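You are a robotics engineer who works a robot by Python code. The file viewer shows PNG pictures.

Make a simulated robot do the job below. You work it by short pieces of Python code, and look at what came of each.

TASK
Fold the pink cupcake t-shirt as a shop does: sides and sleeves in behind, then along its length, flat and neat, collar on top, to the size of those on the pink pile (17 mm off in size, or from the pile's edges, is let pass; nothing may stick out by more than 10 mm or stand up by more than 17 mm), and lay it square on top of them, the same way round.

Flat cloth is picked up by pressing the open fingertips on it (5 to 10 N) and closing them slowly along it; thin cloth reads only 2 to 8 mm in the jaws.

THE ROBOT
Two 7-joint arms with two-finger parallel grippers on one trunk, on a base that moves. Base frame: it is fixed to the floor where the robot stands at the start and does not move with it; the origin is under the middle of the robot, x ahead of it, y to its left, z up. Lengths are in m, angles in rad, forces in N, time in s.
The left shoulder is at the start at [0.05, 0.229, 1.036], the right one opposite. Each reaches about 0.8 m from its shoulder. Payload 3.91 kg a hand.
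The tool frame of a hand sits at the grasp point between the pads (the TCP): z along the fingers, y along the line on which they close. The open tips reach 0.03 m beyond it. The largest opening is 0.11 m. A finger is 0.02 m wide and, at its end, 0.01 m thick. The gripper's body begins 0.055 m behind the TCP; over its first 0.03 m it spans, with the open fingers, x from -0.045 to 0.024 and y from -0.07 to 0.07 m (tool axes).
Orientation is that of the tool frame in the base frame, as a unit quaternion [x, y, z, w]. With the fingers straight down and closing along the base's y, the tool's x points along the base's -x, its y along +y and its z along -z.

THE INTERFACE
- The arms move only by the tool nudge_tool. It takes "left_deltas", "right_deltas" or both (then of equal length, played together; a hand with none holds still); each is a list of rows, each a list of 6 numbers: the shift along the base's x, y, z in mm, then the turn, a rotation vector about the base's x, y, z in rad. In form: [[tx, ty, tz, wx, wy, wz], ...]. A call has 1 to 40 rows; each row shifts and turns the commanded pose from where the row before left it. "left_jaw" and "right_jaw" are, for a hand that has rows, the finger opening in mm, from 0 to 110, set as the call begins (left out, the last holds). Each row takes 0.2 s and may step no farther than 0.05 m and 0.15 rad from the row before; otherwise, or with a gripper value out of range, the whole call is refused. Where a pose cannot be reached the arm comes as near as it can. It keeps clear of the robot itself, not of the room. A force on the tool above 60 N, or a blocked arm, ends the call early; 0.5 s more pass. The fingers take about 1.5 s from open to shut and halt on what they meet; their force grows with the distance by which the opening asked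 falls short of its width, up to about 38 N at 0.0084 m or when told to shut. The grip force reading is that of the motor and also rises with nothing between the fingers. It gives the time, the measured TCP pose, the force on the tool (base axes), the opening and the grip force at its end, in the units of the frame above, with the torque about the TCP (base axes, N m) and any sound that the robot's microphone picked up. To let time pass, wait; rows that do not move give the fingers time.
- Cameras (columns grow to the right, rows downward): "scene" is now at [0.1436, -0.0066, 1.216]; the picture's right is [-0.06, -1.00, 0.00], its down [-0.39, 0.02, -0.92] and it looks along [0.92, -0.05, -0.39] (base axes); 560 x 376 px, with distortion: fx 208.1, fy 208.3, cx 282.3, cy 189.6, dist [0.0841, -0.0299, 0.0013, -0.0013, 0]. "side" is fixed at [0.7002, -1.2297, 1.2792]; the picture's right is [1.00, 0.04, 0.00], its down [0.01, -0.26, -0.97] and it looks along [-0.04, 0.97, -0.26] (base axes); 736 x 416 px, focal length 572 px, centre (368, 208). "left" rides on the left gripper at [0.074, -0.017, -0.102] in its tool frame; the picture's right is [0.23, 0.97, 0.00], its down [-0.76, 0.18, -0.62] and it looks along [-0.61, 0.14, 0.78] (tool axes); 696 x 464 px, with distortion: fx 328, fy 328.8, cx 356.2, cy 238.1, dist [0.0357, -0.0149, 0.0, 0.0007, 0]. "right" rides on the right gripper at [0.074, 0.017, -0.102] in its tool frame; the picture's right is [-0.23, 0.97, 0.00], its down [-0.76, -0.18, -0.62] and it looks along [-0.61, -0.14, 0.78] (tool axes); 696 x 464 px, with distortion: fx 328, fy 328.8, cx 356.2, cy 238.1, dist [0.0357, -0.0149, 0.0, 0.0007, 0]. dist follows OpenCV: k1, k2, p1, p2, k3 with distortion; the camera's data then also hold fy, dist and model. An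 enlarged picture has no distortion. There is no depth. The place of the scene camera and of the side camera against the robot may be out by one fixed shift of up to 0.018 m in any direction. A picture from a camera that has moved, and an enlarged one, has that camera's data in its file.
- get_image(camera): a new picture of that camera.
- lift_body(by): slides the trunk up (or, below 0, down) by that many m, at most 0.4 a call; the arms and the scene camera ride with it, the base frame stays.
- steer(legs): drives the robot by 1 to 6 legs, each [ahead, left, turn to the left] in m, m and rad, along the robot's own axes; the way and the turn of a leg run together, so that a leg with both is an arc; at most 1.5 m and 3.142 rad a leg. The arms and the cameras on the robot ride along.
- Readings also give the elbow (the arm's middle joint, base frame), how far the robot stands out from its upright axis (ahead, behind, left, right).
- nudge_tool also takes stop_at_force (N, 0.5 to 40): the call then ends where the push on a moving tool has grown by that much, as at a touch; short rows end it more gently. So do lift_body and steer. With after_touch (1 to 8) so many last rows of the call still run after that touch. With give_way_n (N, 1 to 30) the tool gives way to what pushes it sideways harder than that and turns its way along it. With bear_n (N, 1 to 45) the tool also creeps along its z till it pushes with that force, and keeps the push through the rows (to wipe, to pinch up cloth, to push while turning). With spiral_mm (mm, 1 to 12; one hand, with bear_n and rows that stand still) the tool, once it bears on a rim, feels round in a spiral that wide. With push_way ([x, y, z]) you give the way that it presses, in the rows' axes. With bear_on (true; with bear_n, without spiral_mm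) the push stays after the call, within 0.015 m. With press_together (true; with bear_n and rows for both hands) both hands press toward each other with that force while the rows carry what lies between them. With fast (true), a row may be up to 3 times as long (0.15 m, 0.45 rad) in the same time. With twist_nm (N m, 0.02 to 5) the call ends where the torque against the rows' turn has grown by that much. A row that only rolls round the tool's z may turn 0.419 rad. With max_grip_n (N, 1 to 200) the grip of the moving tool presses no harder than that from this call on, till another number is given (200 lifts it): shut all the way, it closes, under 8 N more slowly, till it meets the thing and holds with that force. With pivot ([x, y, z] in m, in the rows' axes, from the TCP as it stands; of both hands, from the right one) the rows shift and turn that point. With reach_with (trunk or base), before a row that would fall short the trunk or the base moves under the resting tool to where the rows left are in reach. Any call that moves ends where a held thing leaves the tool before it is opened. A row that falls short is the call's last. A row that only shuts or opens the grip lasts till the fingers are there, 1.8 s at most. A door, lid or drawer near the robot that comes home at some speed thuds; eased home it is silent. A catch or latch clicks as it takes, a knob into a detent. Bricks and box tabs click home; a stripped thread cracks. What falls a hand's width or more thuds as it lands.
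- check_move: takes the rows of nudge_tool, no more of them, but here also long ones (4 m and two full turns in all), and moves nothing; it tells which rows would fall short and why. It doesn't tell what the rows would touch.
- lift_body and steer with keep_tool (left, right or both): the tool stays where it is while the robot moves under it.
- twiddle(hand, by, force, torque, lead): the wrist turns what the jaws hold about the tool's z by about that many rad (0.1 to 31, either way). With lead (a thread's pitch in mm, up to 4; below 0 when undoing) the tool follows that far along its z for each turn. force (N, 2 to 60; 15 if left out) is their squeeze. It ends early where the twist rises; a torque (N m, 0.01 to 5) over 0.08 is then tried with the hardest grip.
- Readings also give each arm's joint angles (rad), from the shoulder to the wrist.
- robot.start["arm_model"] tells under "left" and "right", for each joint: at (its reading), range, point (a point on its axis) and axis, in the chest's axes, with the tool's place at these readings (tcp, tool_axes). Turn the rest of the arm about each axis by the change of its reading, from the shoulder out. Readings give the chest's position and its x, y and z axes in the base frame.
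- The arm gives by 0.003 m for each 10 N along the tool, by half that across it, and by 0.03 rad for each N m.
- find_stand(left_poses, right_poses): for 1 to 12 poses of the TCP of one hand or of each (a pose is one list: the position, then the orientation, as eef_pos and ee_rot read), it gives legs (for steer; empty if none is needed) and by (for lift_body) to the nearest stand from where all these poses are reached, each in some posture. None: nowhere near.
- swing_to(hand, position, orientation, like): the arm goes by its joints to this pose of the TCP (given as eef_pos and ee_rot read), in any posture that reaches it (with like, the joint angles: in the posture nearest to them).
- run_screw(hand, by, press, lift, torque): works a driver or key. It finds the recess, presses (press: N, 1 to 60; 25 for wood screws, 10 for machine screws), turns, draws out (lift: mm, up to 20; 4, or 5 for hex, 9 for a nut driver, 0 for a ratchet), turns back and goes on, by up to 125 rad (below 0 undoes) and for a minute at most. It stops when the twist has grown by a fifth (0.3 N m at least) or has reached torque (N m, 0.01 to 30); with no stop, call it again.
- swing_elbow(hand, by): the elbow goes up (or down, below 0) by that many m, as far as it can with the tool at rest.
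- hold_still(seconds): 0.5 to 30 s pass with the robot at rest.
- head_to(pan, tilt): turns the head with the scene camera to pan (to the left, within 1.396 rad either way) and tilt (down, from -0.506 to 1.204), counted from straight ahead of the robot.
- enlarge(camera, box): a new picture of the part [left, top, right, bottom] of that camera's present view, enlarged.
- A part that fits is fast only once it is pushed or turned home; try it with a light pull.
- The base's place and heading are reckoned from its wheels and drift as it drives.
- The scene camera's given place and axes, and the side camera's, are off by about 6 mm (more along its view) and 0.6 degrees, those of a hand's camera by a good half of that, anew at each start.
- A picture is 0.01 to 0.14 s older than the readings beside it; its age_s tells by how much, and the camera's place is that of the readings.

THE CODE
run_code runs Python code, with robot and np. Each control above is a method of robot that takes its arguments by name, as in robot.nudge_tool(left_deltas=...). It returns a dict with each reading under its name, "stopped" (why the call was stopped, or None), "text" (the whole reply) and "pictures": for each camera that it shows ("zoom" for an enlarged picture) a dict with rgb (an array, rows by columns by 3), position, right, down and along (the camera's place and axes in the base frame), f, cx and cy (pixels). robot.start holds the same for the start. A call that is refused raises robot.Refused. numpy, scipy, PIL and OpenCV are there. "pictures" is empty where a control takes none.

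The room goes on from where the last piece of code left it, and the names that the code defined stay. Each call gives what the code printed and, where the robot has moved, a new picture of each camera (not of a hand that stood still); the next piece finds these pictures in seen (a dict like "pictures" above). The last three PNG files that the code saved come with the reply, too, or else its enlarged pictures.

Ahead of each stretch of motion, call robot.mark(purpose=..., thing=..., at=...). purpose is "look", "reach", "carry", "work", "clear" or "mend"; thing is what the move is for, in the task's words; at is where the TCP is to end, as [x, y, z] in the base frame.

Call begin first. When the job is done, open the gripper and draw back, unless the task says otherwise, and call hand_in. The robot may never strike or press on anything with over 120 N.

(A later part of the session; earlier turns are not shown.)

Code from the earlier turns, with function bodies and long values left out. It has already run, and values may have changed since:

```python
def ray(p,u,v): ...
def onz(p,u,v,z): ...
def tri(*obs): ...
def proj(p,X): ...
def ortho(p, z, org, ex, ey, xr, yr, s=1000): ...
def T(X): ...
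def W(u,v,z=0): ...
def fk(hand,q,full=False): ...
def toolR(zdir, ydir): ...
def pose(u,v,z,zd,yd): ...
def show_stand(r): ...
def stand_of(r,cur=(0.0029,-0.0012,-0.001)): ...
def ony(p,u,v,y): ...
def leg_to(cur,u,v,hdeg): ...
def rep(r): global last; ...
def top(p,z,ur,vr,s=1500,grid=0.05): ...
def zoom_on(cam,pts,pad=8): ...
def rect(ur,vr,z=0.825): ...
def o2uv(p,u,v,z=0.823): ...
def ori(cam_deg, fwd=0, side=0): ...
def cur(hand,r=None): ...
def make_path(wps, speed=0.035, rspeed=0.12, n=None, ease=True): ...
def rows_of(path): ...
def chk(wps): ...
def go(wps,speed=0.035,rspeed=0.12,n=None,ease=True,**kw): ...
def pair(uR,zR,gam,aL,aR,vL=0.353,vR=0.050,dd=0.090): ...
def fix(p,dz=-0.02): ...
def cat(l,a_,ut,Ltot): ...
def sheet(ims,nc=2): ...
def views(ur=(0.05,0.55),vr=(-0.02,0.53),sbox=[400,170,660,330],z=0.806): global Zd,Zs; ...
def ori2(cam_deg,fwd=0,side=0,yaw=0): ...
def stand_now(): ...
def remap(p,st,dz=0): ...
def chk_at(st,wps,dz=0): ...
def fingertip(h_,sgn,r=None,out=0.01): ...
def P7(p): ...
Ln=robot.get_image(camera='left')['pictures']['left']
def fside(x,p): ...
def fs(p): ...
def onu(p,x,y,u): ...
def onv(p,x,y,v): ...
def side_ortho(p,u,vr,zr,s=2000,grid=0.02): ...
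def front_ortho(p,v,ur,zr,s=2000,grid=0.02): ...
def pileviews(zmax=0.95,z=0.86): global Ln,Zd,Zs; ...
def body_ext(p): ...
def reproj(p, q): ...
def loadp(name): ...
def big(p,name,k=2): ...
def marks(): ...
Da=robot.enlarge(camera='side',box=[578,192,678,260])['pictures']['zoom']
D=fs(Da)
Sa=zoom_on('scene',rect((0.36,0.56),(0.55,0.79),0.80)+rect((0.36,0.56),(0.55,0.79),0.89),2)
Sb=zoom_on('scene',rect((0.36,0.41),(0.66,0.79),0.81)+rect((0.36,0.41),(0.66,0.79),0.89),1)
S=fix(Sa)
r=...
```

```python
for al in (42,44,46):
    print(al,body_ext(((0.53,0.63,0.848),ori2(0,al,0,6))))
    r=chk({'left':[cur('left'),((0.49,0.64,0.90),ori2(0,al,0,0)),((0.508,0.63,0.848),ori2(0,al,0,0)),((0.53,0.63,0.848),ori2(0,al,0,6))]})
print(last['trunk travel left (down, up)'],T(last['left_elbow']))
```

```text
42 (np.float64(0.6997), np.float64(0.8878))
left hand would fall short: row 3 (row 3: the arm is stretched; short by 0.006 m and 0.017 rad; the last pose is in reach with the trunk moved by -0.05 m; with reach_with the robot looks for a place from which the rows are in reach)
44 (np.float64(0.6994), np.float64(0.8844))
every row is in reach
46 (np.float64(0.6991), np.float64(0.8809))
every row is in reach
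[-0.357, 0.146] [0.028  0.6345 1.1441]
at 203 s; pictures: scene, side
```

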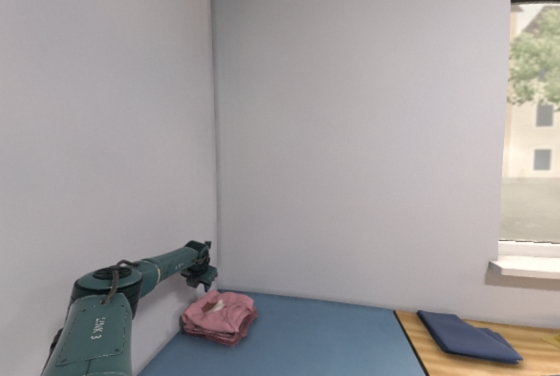

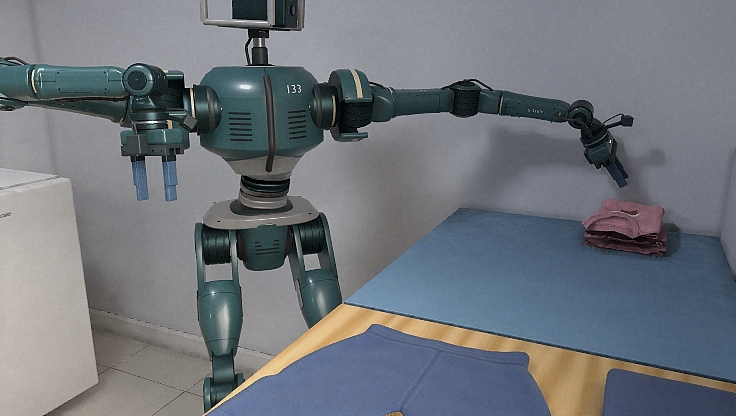

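```python
Rq=ori2(0,45,0,0)
robot.mark(purpose='reach',thing='pink cupcake t-shirt',at=list(W(0.513,0.628,0.856)-Rq.apply([0,0,0.03])))
r=go({'left':[((0.485,0.66,0.925),ori2(0,43,4,0)),((0.511,0.63,0.895),Rq),((0.513,0.628,0.857),Rq)]},speed=0.02,rspeed=0.08,left_jaw=56)
def views(zm=0.89):
    global Da,Sa,Ln
    Da=robot.enlarge(camera='side',box=[578,192,678,260])['pictures']['zoom']
    Sa=zoom_on('scene',rect((0.36,0.56),(0.55,0.79),0.80)+rect((0.36,0.56),(0.55,0.79),zm),2)
    Ln=robot.get_image(camera='left')['pictures']['left']
    big(Da,'a.png');big(Sa,'b.png')
Da0,Sa0=Da,Sa
views()
```

```text
rows 12 max step 20.1 0.053
stopped None t 205.7 base [-0.3755  0.2769] -44.5 chest z 1.1364
left [0.4916 0.6282 0.8784] z [ 0.71  0.   -0.71] y [ 0. -1. -0.] F [0.6 0.6 1. ] w 0.0563 0.1 q [ 1.02  1.4  -1.49  0.58 -1.05  0.47 -0.23]
right [-0.3228 -0.1274  1.0239] z [ 0.08 -0.09 -0.99] y [1.   0.04 0.08] F [-0.4  0.2 -0.3] w 0.0604 0.0 q [ 2.17  1.21 -1.9   2.39 -1.38  1.54 -1.24]
 tip left [0.5128 0.6283 0.8572] aim [0.513 0.628 0.857]
["left joints allow a turn about the tool's z of: [2.793, -3.316]", 'stops so far: 1']
at 206 s; pictures: scene, left, side, a.png, b.png
```

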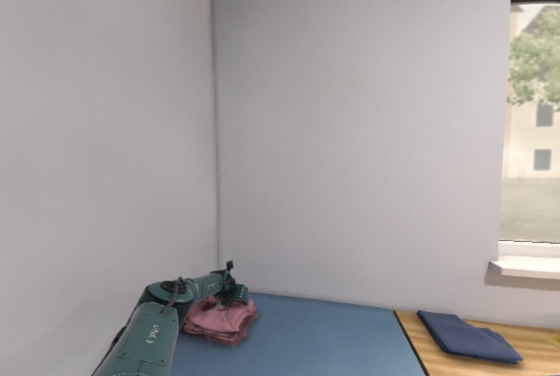

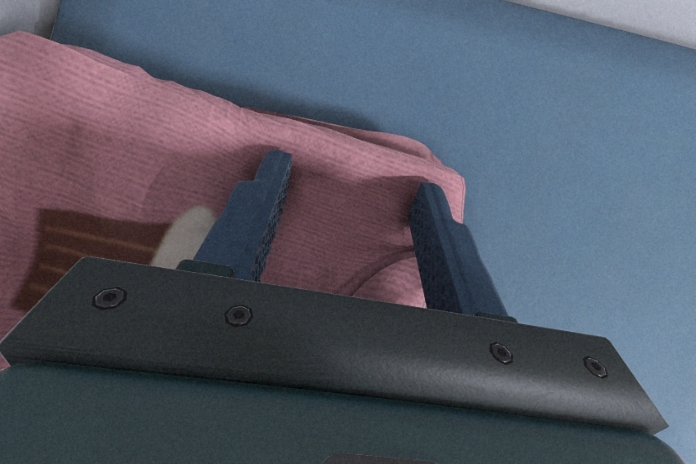

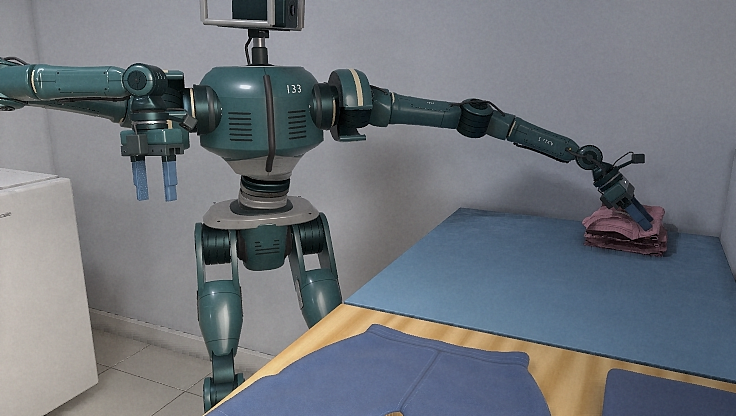

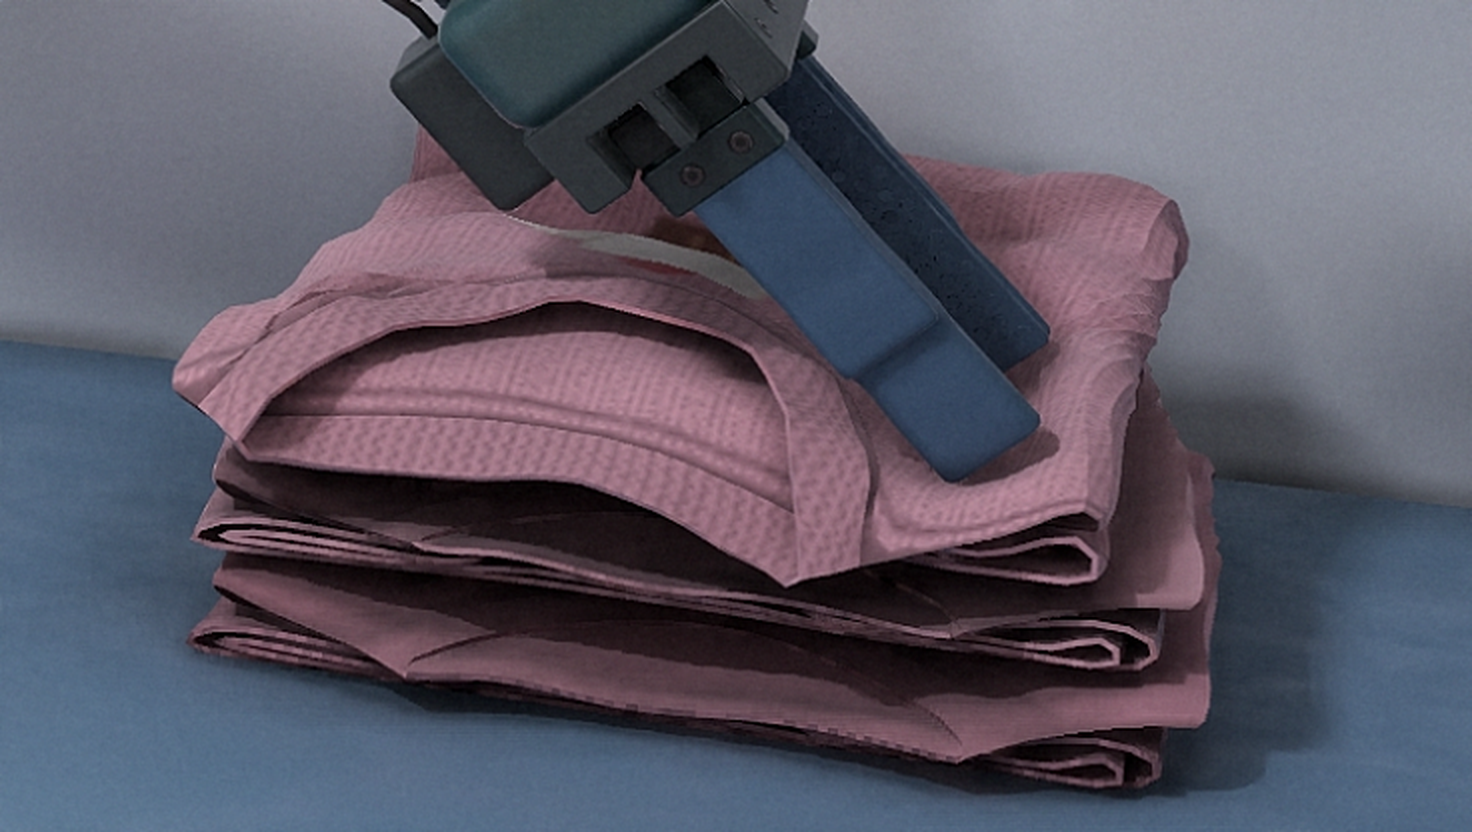

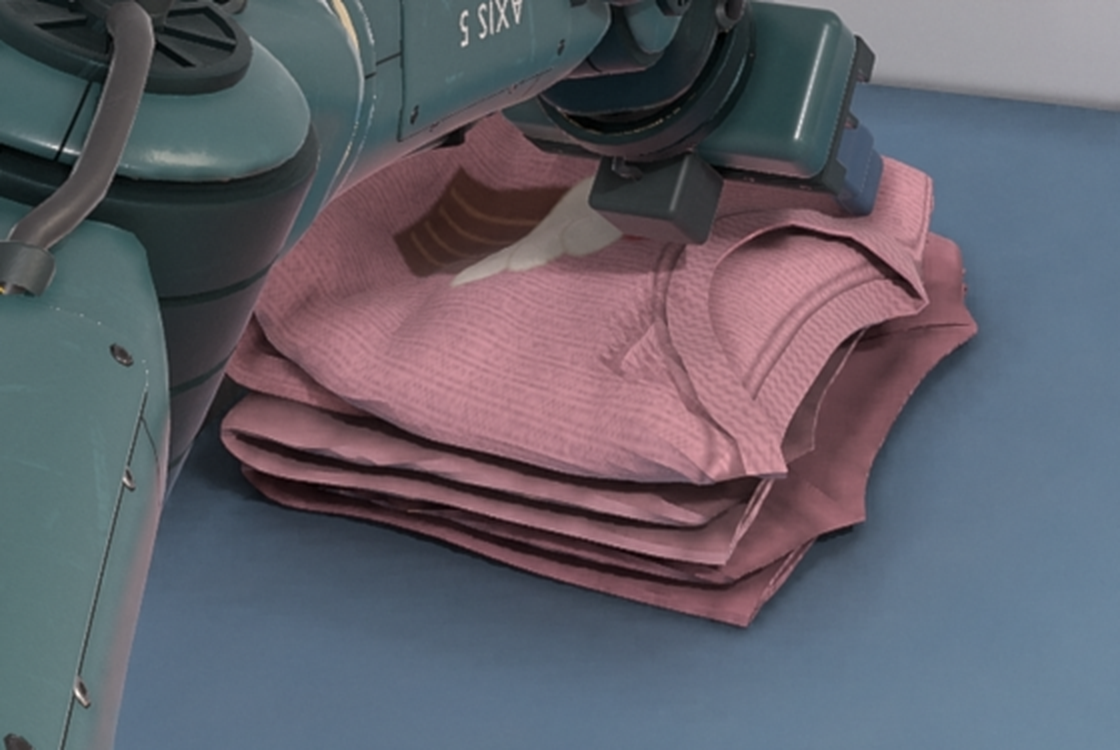

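```python
Rq=ori2(0,46,0,4)
robot.mark(purpose='work',thing='pink cupcake t-shirt',at=list(W(0.525,0.627,0.856)-Rq.apply([0,0,0.03])))
r=go({'left':[((0.525,0.627,0.856),Rq)]},n=7)
views()
```

```text
rows 7 max step 2.4 0.014
stopped None t 207.6 base [-0.3755  0.2769] -44.5 chest z 1.1364
left [0.5032 0.6243 0.8773] z [ 0.72  0.05 -0.7 ] y [ 0.06 -1.    0.  ] F [-0.1  0.6  0.4] w 0.0564 0.0 q [ 1.06  1.34 -1.51  0.49 -1.12  0.47 -0.14]
right [-0.3229 -0.1273  1.0239] z [ 0.08 -0.09 -0.99] y [1.   0.04 0.08] F [-0.4  0.4 -0.3] w 0.0604 0.1 q [ 2.17  1.21 -1.9   2.39 -1.38  1.54 -1.24]
 tip left [0.5247 0.6257 0.8564] aim [0.525 0.627 0.856]
["left joints allow a turn about the tool's z of: [2.793, -3.316]", 'stops so far: 1']
at 208 s; pictures: scene, left, side, a.png, b.png
```

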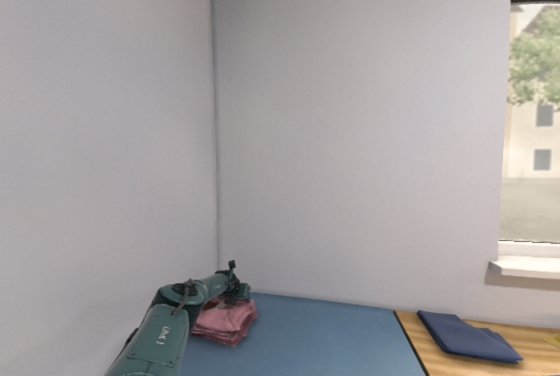

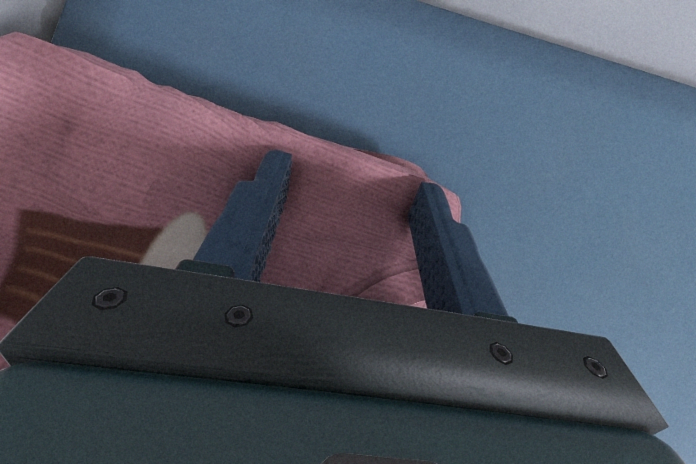

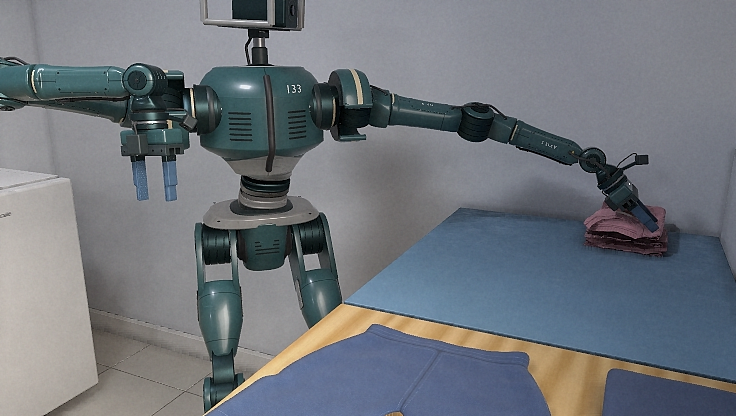

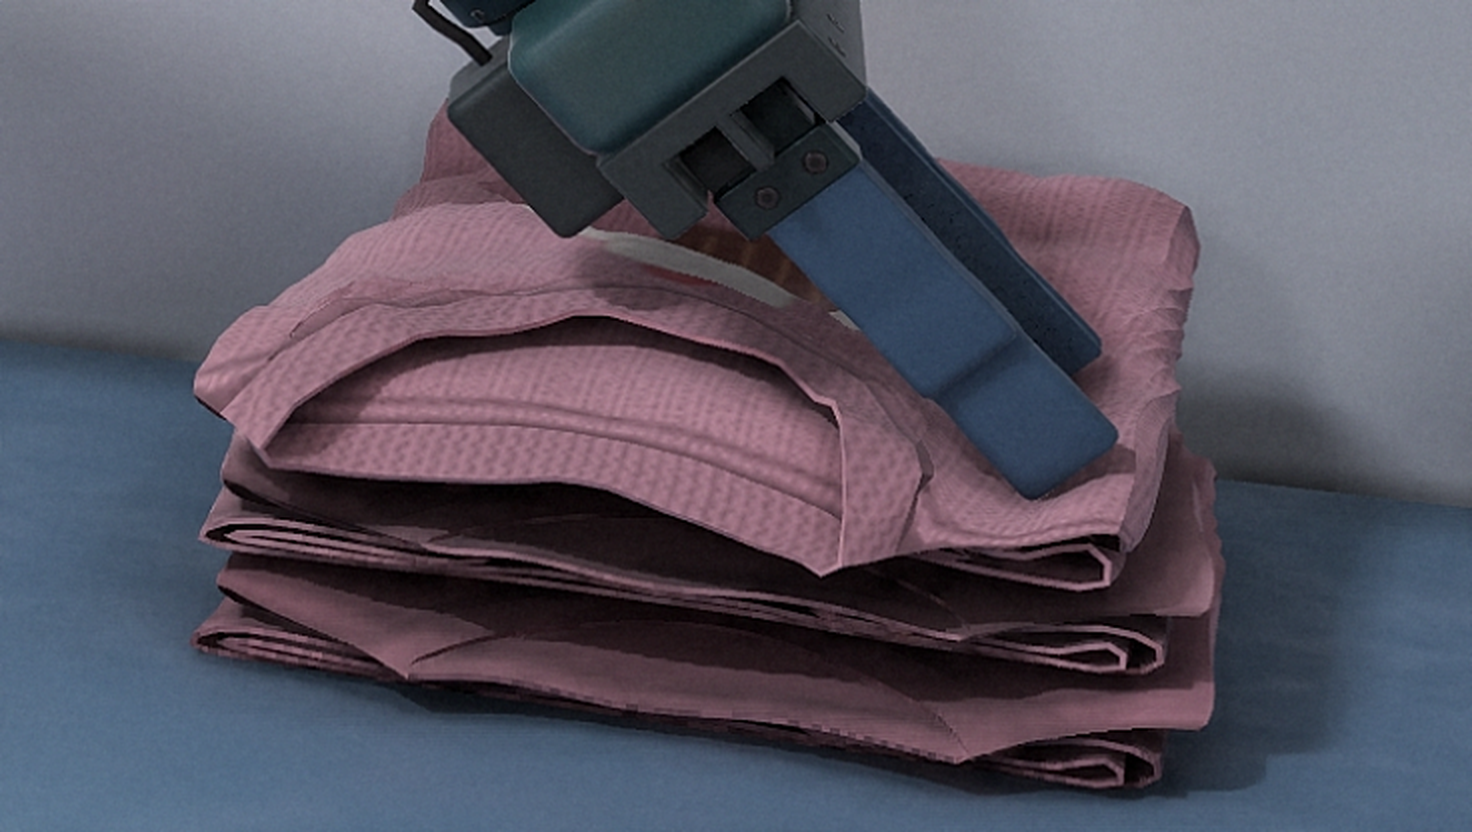

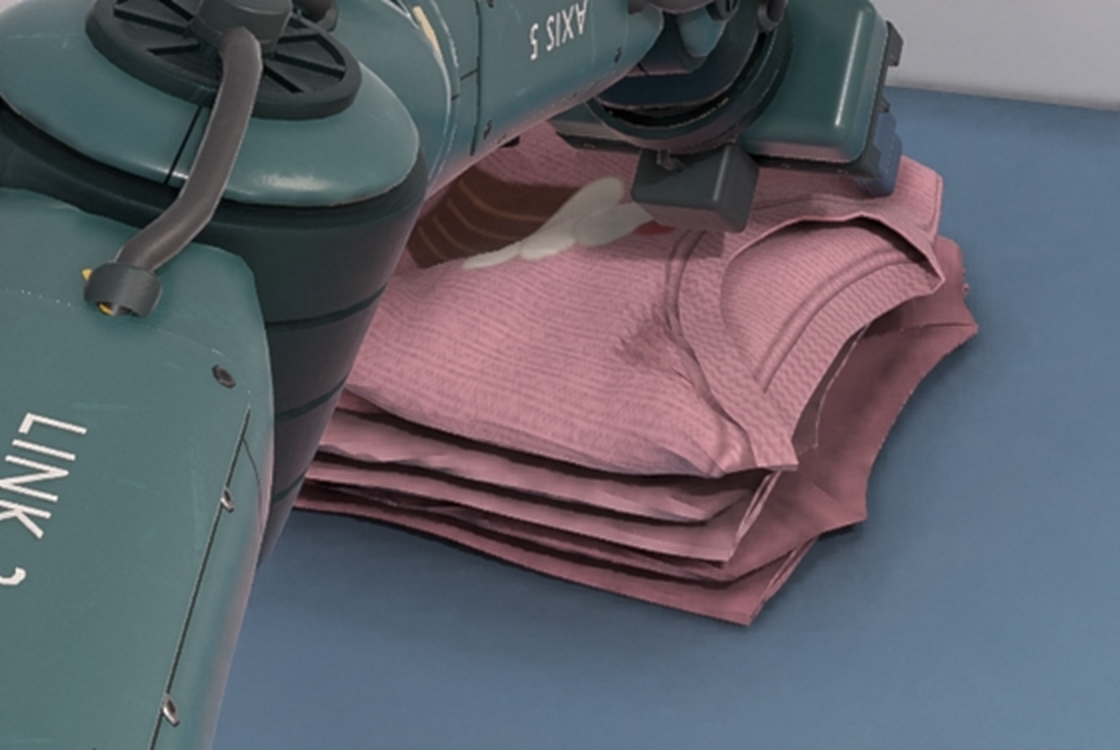

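```python
Rq=ori2(0,47,0,6)
robot.mark(purpose='work',thing='pink cupcake t-shirt',at=list(W(0.536,0.625,0.856)-Rq.apply([0,0,0.03])))
r=chk({'left':[cur('left'),((0.536,0.625,0.856),Rq)]})
r=go({'left':[((0.536,0.625,0.856),Rq)]},n=7)
views()
```

```text
every row is in reach
rows 7 max step 2.2 0.009
stopped None t 209.5 base [-0.3755  0.2769] -44.5 chest z 1.1364
left [0.5139 0.6234 0.8761] z [ 0.72  0.07 -0.69] y [ 0.1  -0.99  0.  ] F [0.  0.7 0.6] w 0.0564 0.1 q [ 1.07  1.24 -1.49  0.33 -1.11  0.49 -0.18]
right [-0.3228 -0.1274  1.0239] z [ 0.08 -0.09 -0.99] y [1.   0.04 0.08] F [-0.2  0.2 -0.2] w 0.0604 0.0 q [ 2.17  1.21 -1.9   2.39 -1.38  1.54 -1.24]
 tip left [0.5356 0.6256 0.8555] aim [0.536 0.625 0.856]
["left joints allow a turn about the tool's z of: [2.793, -3.316]", 'stops so far: 1']
at 210 s; pictures: scene, left, side, a.png, b.png
```

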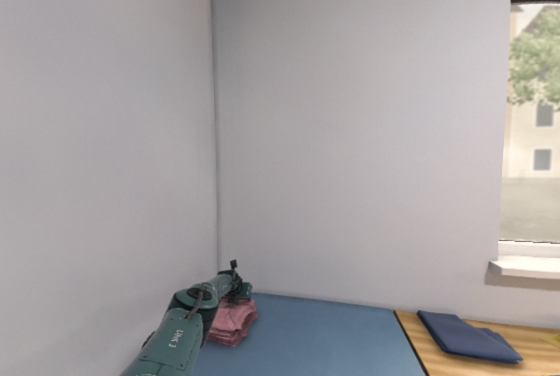

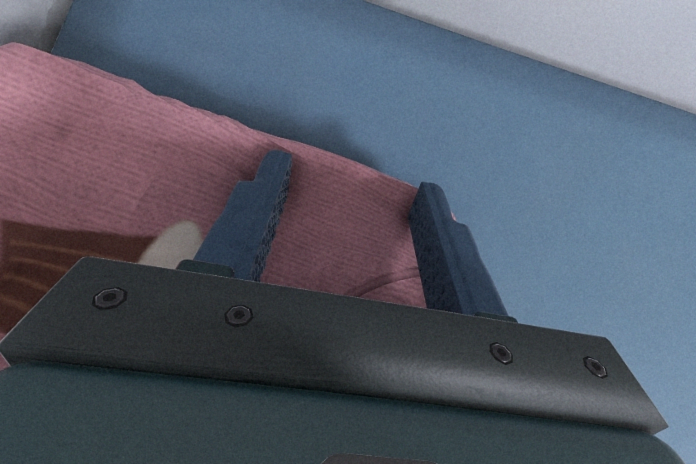

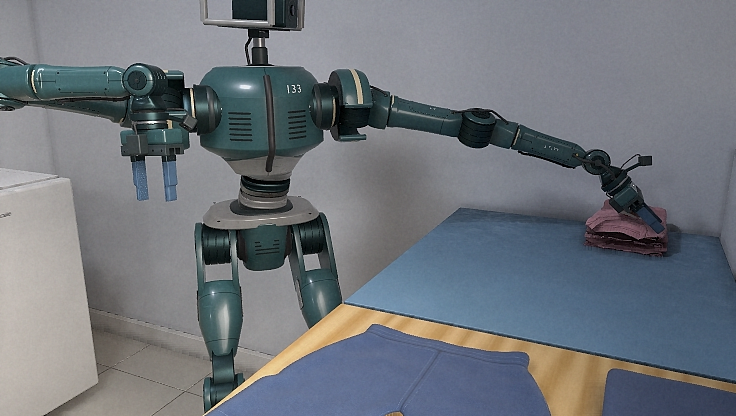

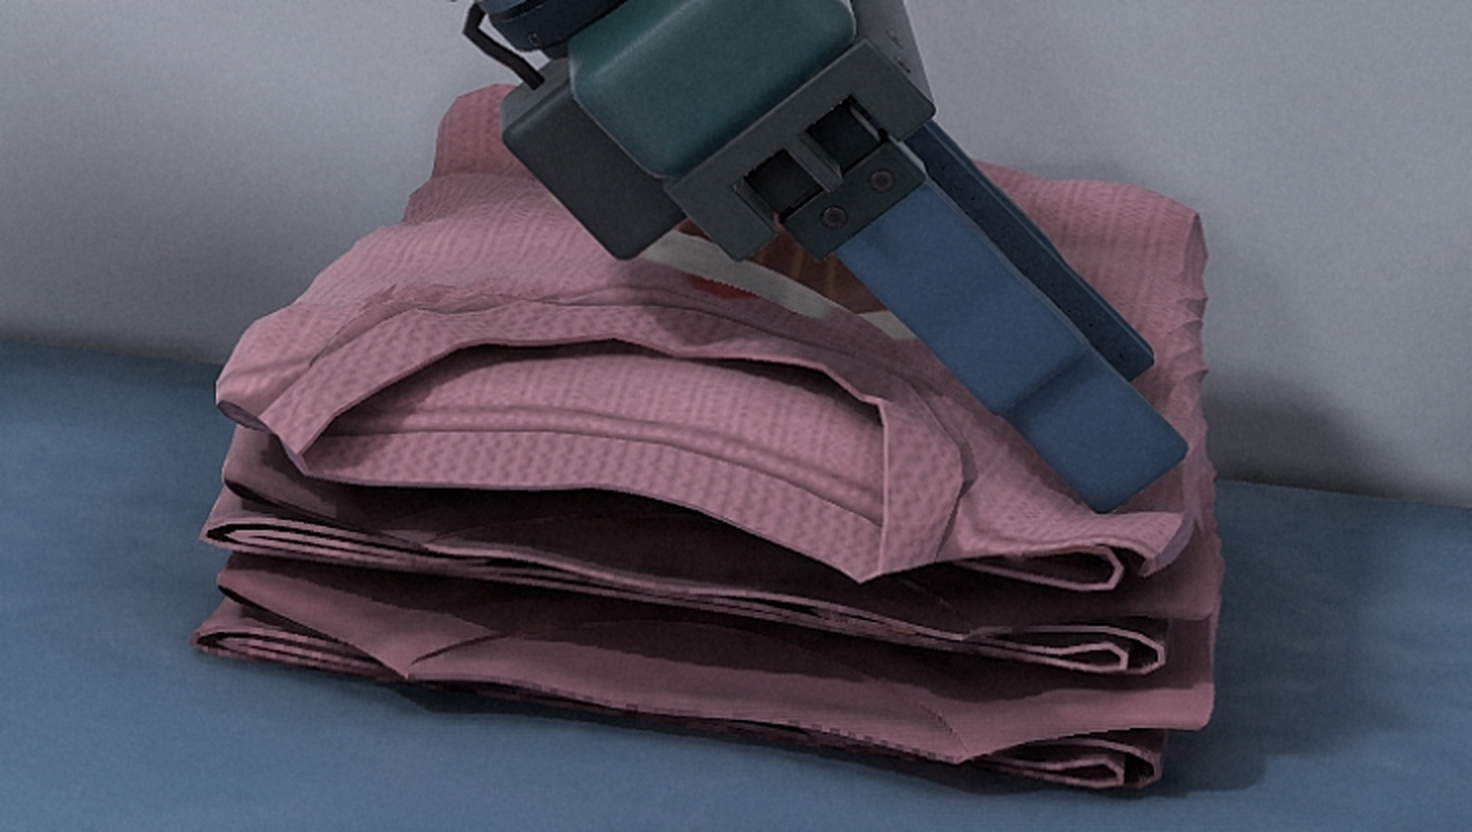

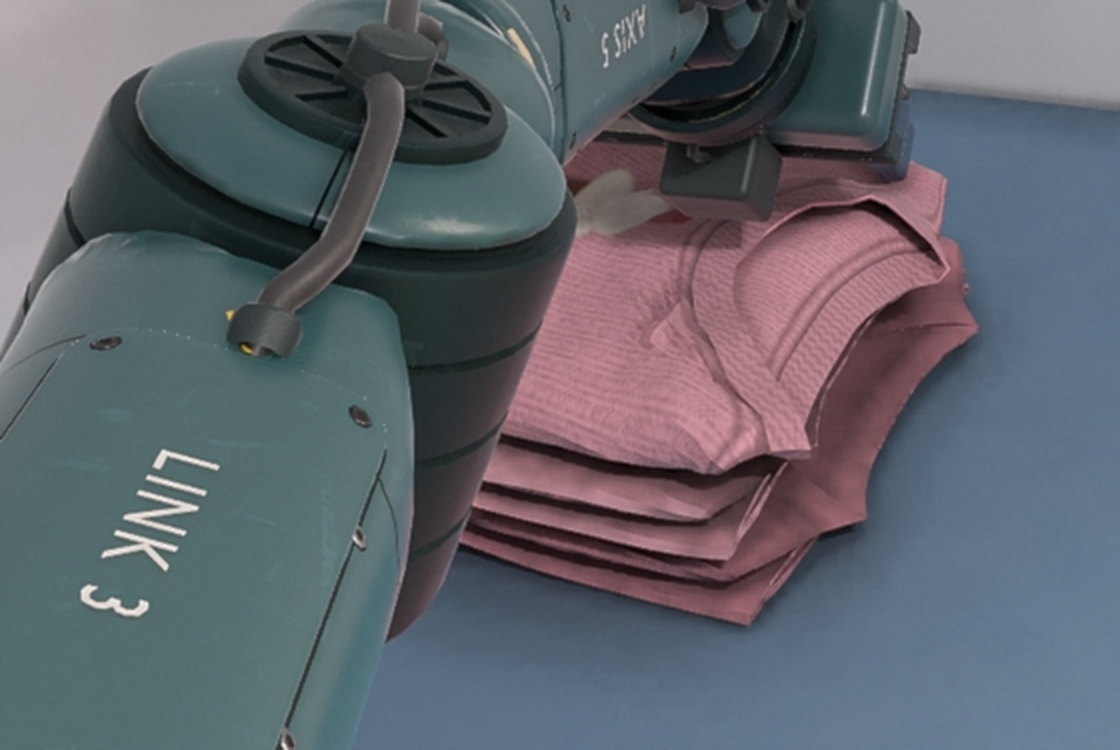

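```python
Rq=ori2(0,33,16,2)
robot.mark(purpose='reach',thing='pink cupcake t-shirt',at=list(W(0.41,0.72,0.95)-Rq.apply([0,0,0.03])))
r=go({'left':[((0.535,0.625,0.875),ori2(0,47,0,6)),((0.515,0.635,0.915),ori2(0,44,2,5)),((0.41,0.72,0.95),Rq)]},speed=0.022,rspeed=0.08,left_jaw=56)
views()
La=robot.enlarge(camera='left',box=[250,0,696,320])['pictures']['zoom']
top(La,0.865,(0.33,0.59),(0.52,0.82),s=3500,grid=0.02).save('c.png')
```

```text
rows 12 max step 23.0 0.045
stopped None t 212.3 base [-0.3755  0.2769] -44.5 chest z 1.1359
left [0.3941 0.7128 0.974 ] z [ 0.54  0.25 -0.8 ] y [ 0.04 -0.96 -0.28] F [ 0.3  0.7 -0.1] w 0.0564 0.1 q [ 1.5   1.83 -1.57  1.11 -1.88  0.97  0.14]
right [-0.3229 -0.1272  1.024 ] z [ 0.08 -0.09 -0.99] y [1.   0.04 0.08] F [-0.1  0.3 -0.2] w 0.0604 0.1 q [ 2.14  1.22 -1.87  2.39 -1.38  1.55 -1.23]
 tip left [0.4103 0.7204 0.95  ] aim [0.41 0.72 0.95]
["left joints allow a turn about the tool's z of: [3.142, -2.793]", 'stops so far: 1']
at 212 s; pictures: scene, left, side, a.png, b.png, c.png
```

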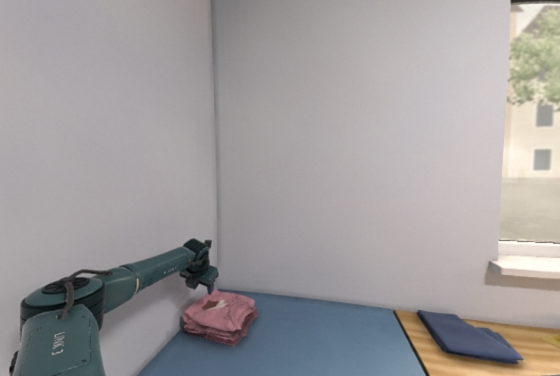

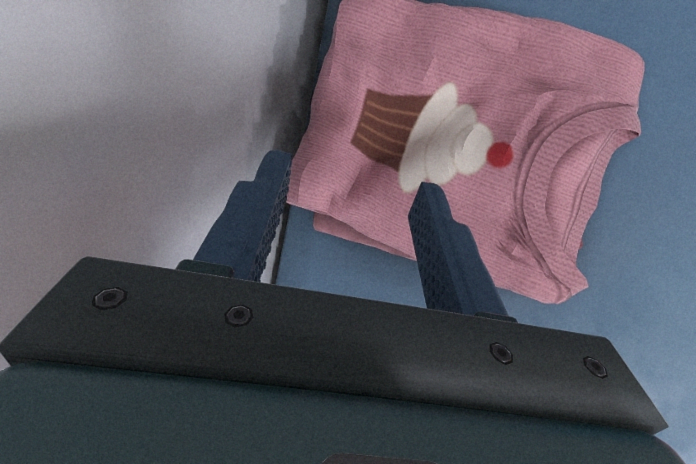

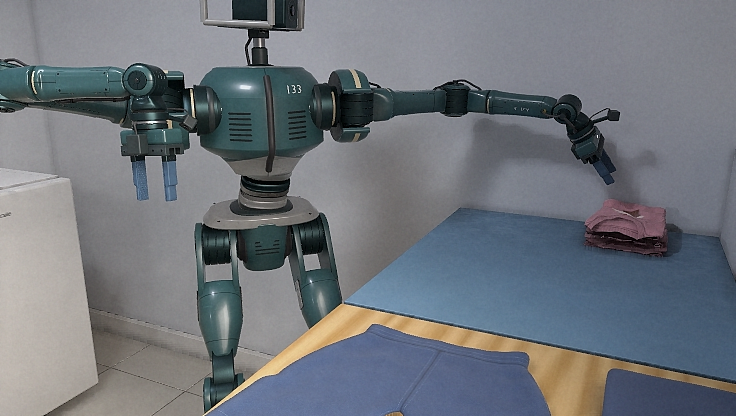

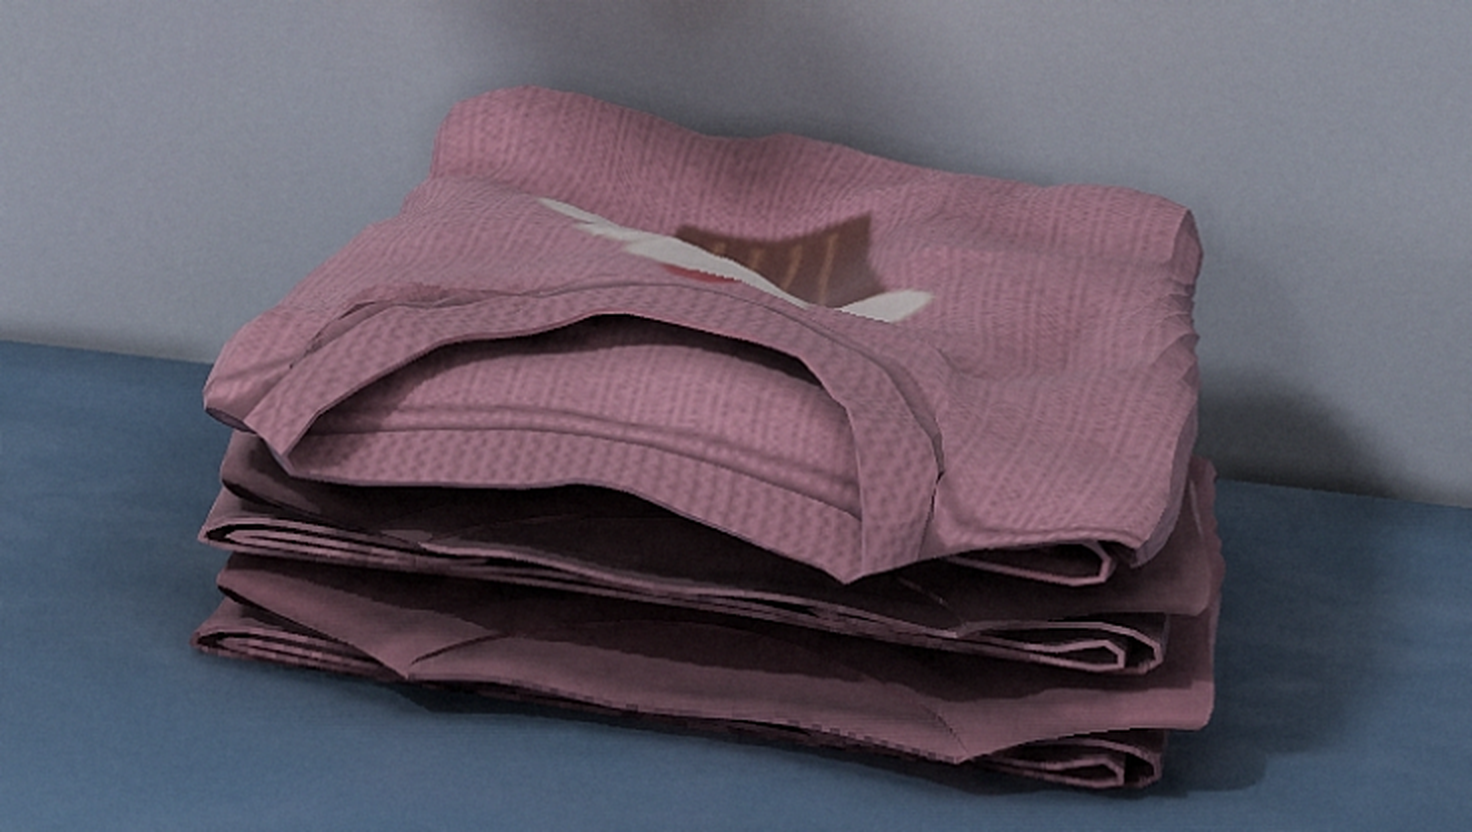

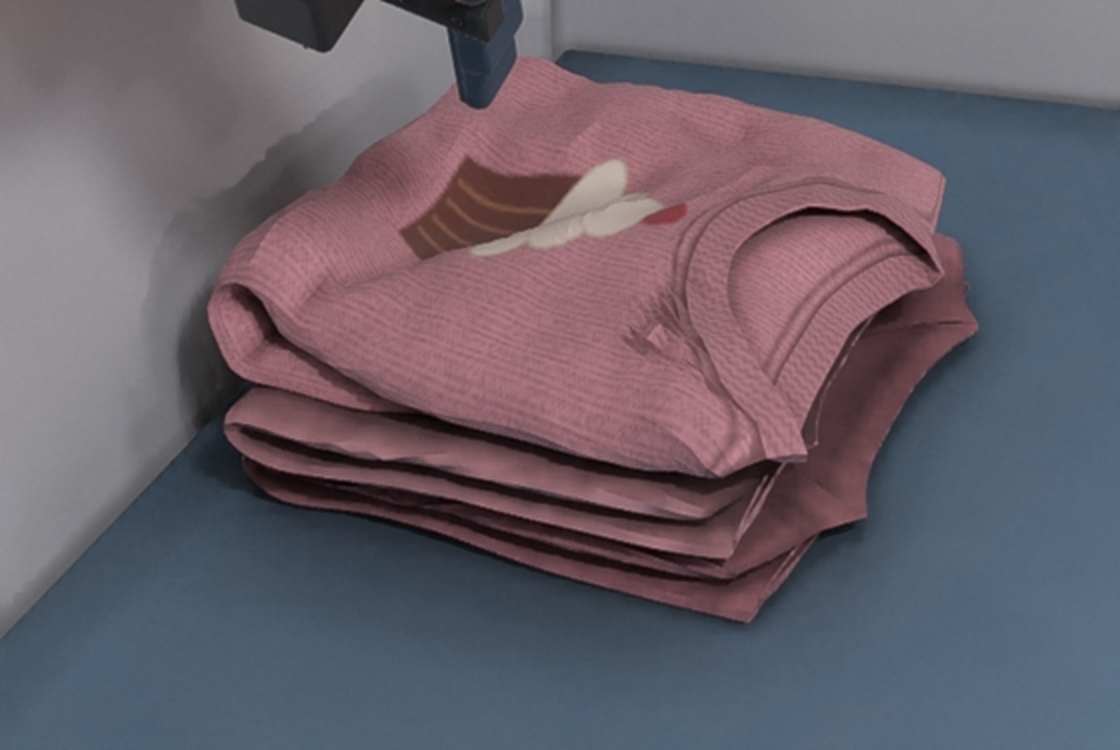

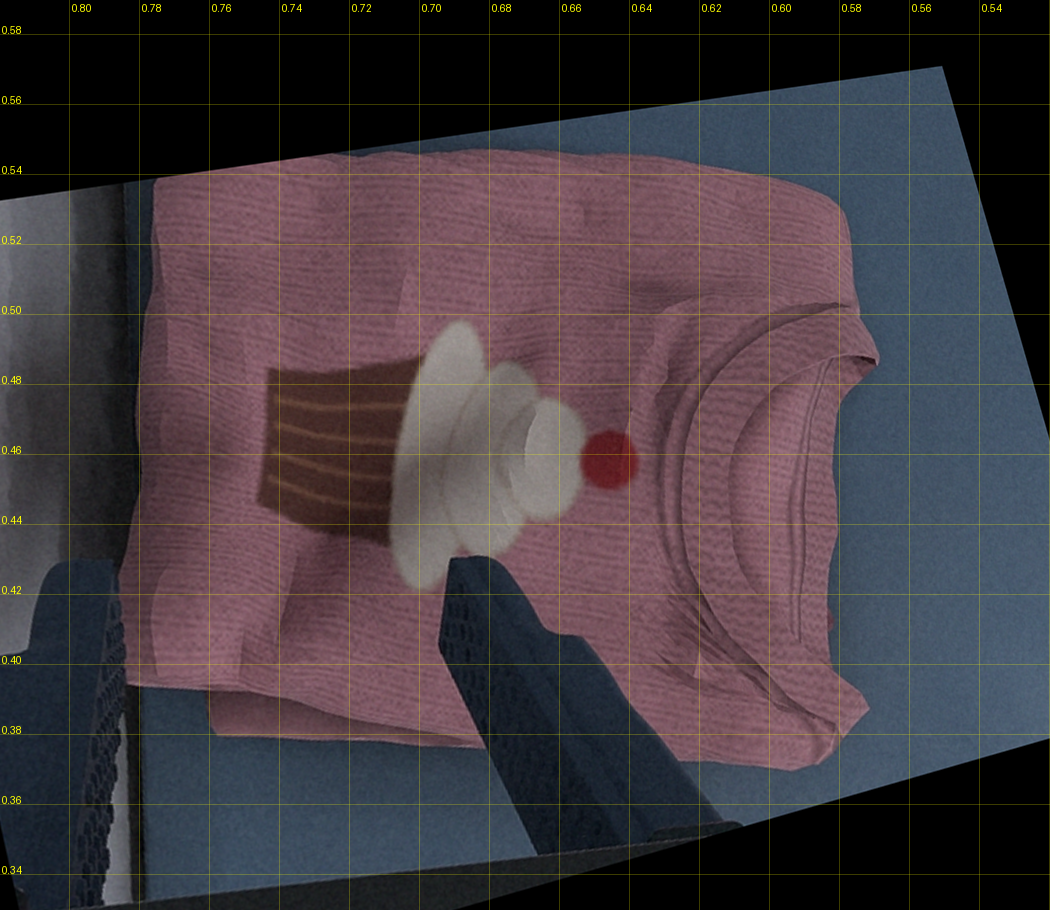

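```python
Da1,Sa1,La1=Da,Sa,La
Rq=ori2(0,22,0,0)
r=chk({'left':[cur('left'),((0.408,0.64,0.905),Rq),((0.408,0.636,0.853),Rq),((0.409,0.62,0.853),Rq)]})
robot.mark(purpose='reach',thing='pink cupcake t-shirt',at=list(W(0.408,0.636,0.856)-Rq.apply([0,0,0.03])))
r=go({'left':[((0.408,0.645,0.905),ori2(0,23,2,0)),((0.408,0.637,0.857),Rq)]},speed=0.018,rspeed=0.08)
views()
```

```text
every row is in reach
rows 10 max step 18.3 0.059
stopped None t 214.8 base [-0.3755  0.2769] -44.5 chest z 1.1359
left [0.3967 0.6366 0.8848] z [ 0.37 -0.   -0.93] y [-0. -1.  0.] F [0.4 0.5 0.4] w 0.0563 0.0 q [ 1.41  1.65 -1.74  0.93 -1.38  0.93  0.04]
right [-0.3228 -0.1274  1.0239] z [ 0.08 -0.09 -0.99] y [1.   0.04 0.08] F [-0.3  0.1 -0.2] w 0.0604 0.1 q [ 2.14  1.22 -1.87  2.39 -1.38  1.55 -1.23]
 tip left [0.4079 0.6366 0.857 ] aim [0.408 0.637 0.857]
["left joints allow a turn about the tool's z of: [2.967, -2.967]", 'stops so far: 1']
at 215 s; pictures: scene, left, side, a.png, b.png
```

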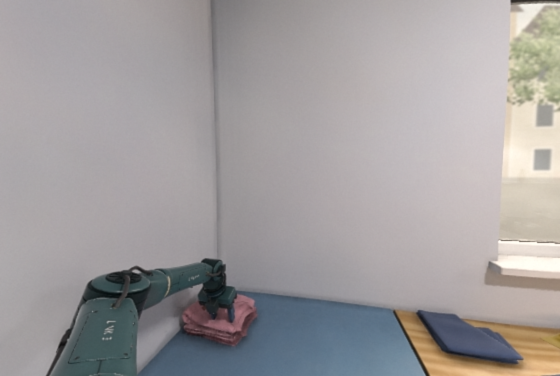

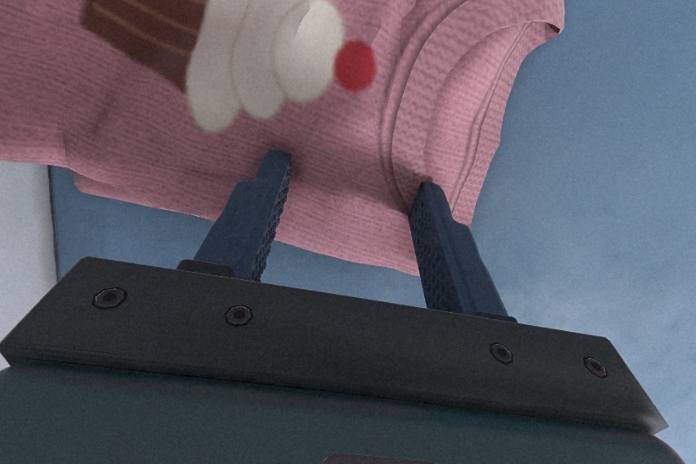

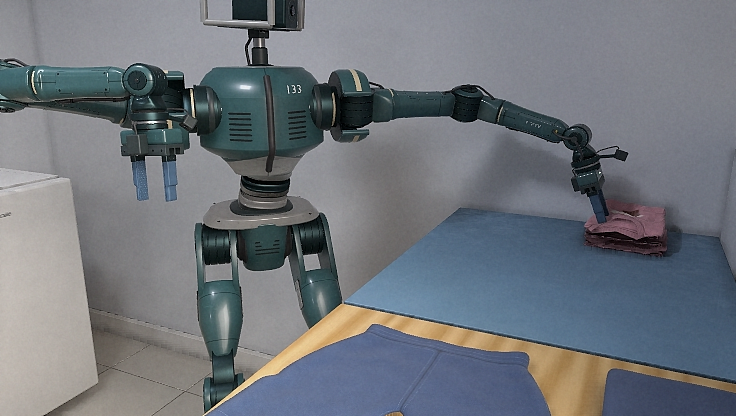

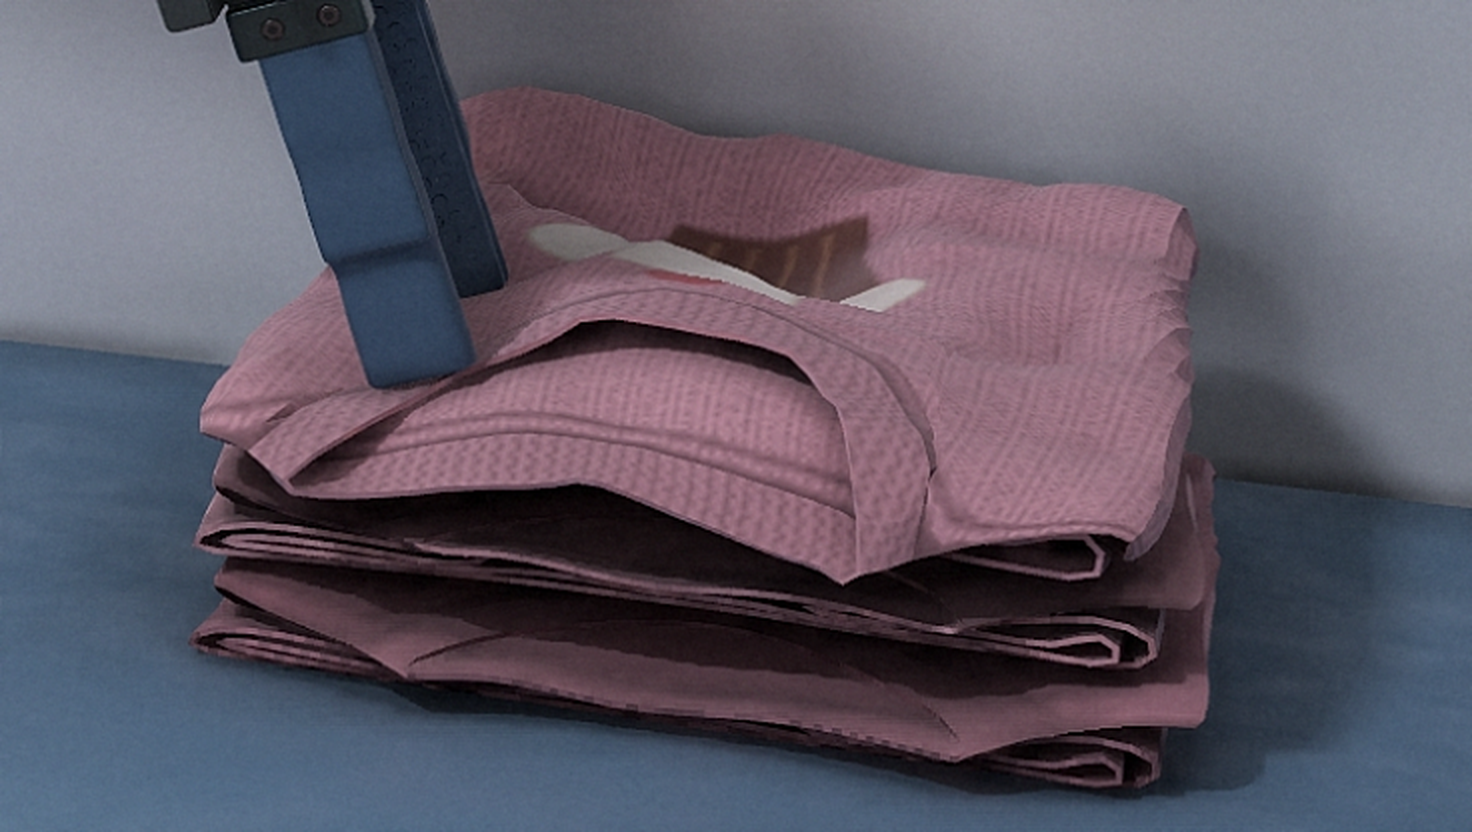

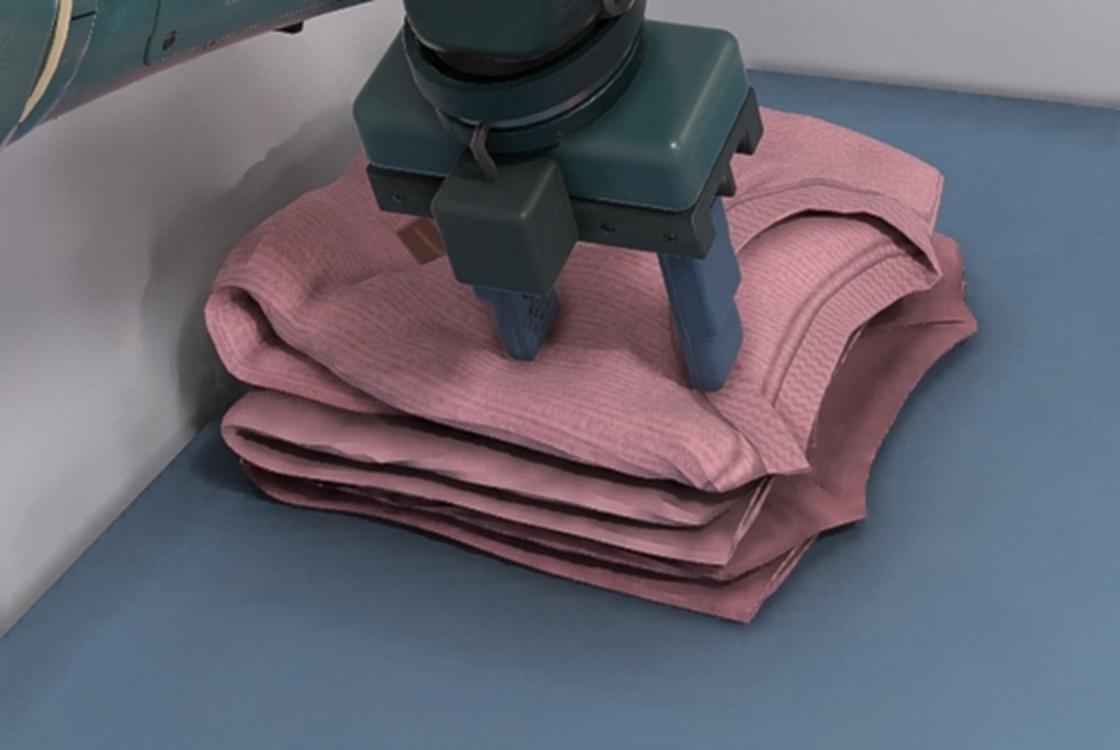

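```python
robot.mark(purpose='work',thing='pink cupcake t-shirt',at=list(W(0.409,0.623,0.854)-Rq.apply([0,0,0.03])))
r=go({'left':[((0.408,0.635,0.854),Rq),((0.409,0.623,0.854),Rq)]},n=8)
views()
```

```text
rows 8 max step 2.9 0.001
stopped None t 216.6 base [-0.3755  0.2769] -44.5 chest z 1.1359
left [0.3975 0.6233 0.8816] z [ 0.37  0.   -0.93] y [ 0. -1. -0.] F [0.4 0.7 0.4] w 0.0564 0.0 q [ 1.4   1.64 -1.74  0.97 -1.4   0.92  0.1 ]
right [-0.3228 -0.1272  1.0239] z [ 0.08 -0.09 -0.99] y [1.   0.04 0.08] F [ 0.   0.  -0.2] w 0.0604 0.1 q [ 2.14  1.22 -1.87  2.39 -1.38  1.55 -1.23]
 tip left [0.4087 0.6233 0.8538] aim [0.409 0.623 0.854]
["left joints allow a turn about the tool's z of: [2.967, -2.793]", 'stops so far: 1']
at 217 s; pictures: scene, left, side, a.png, b.png
```

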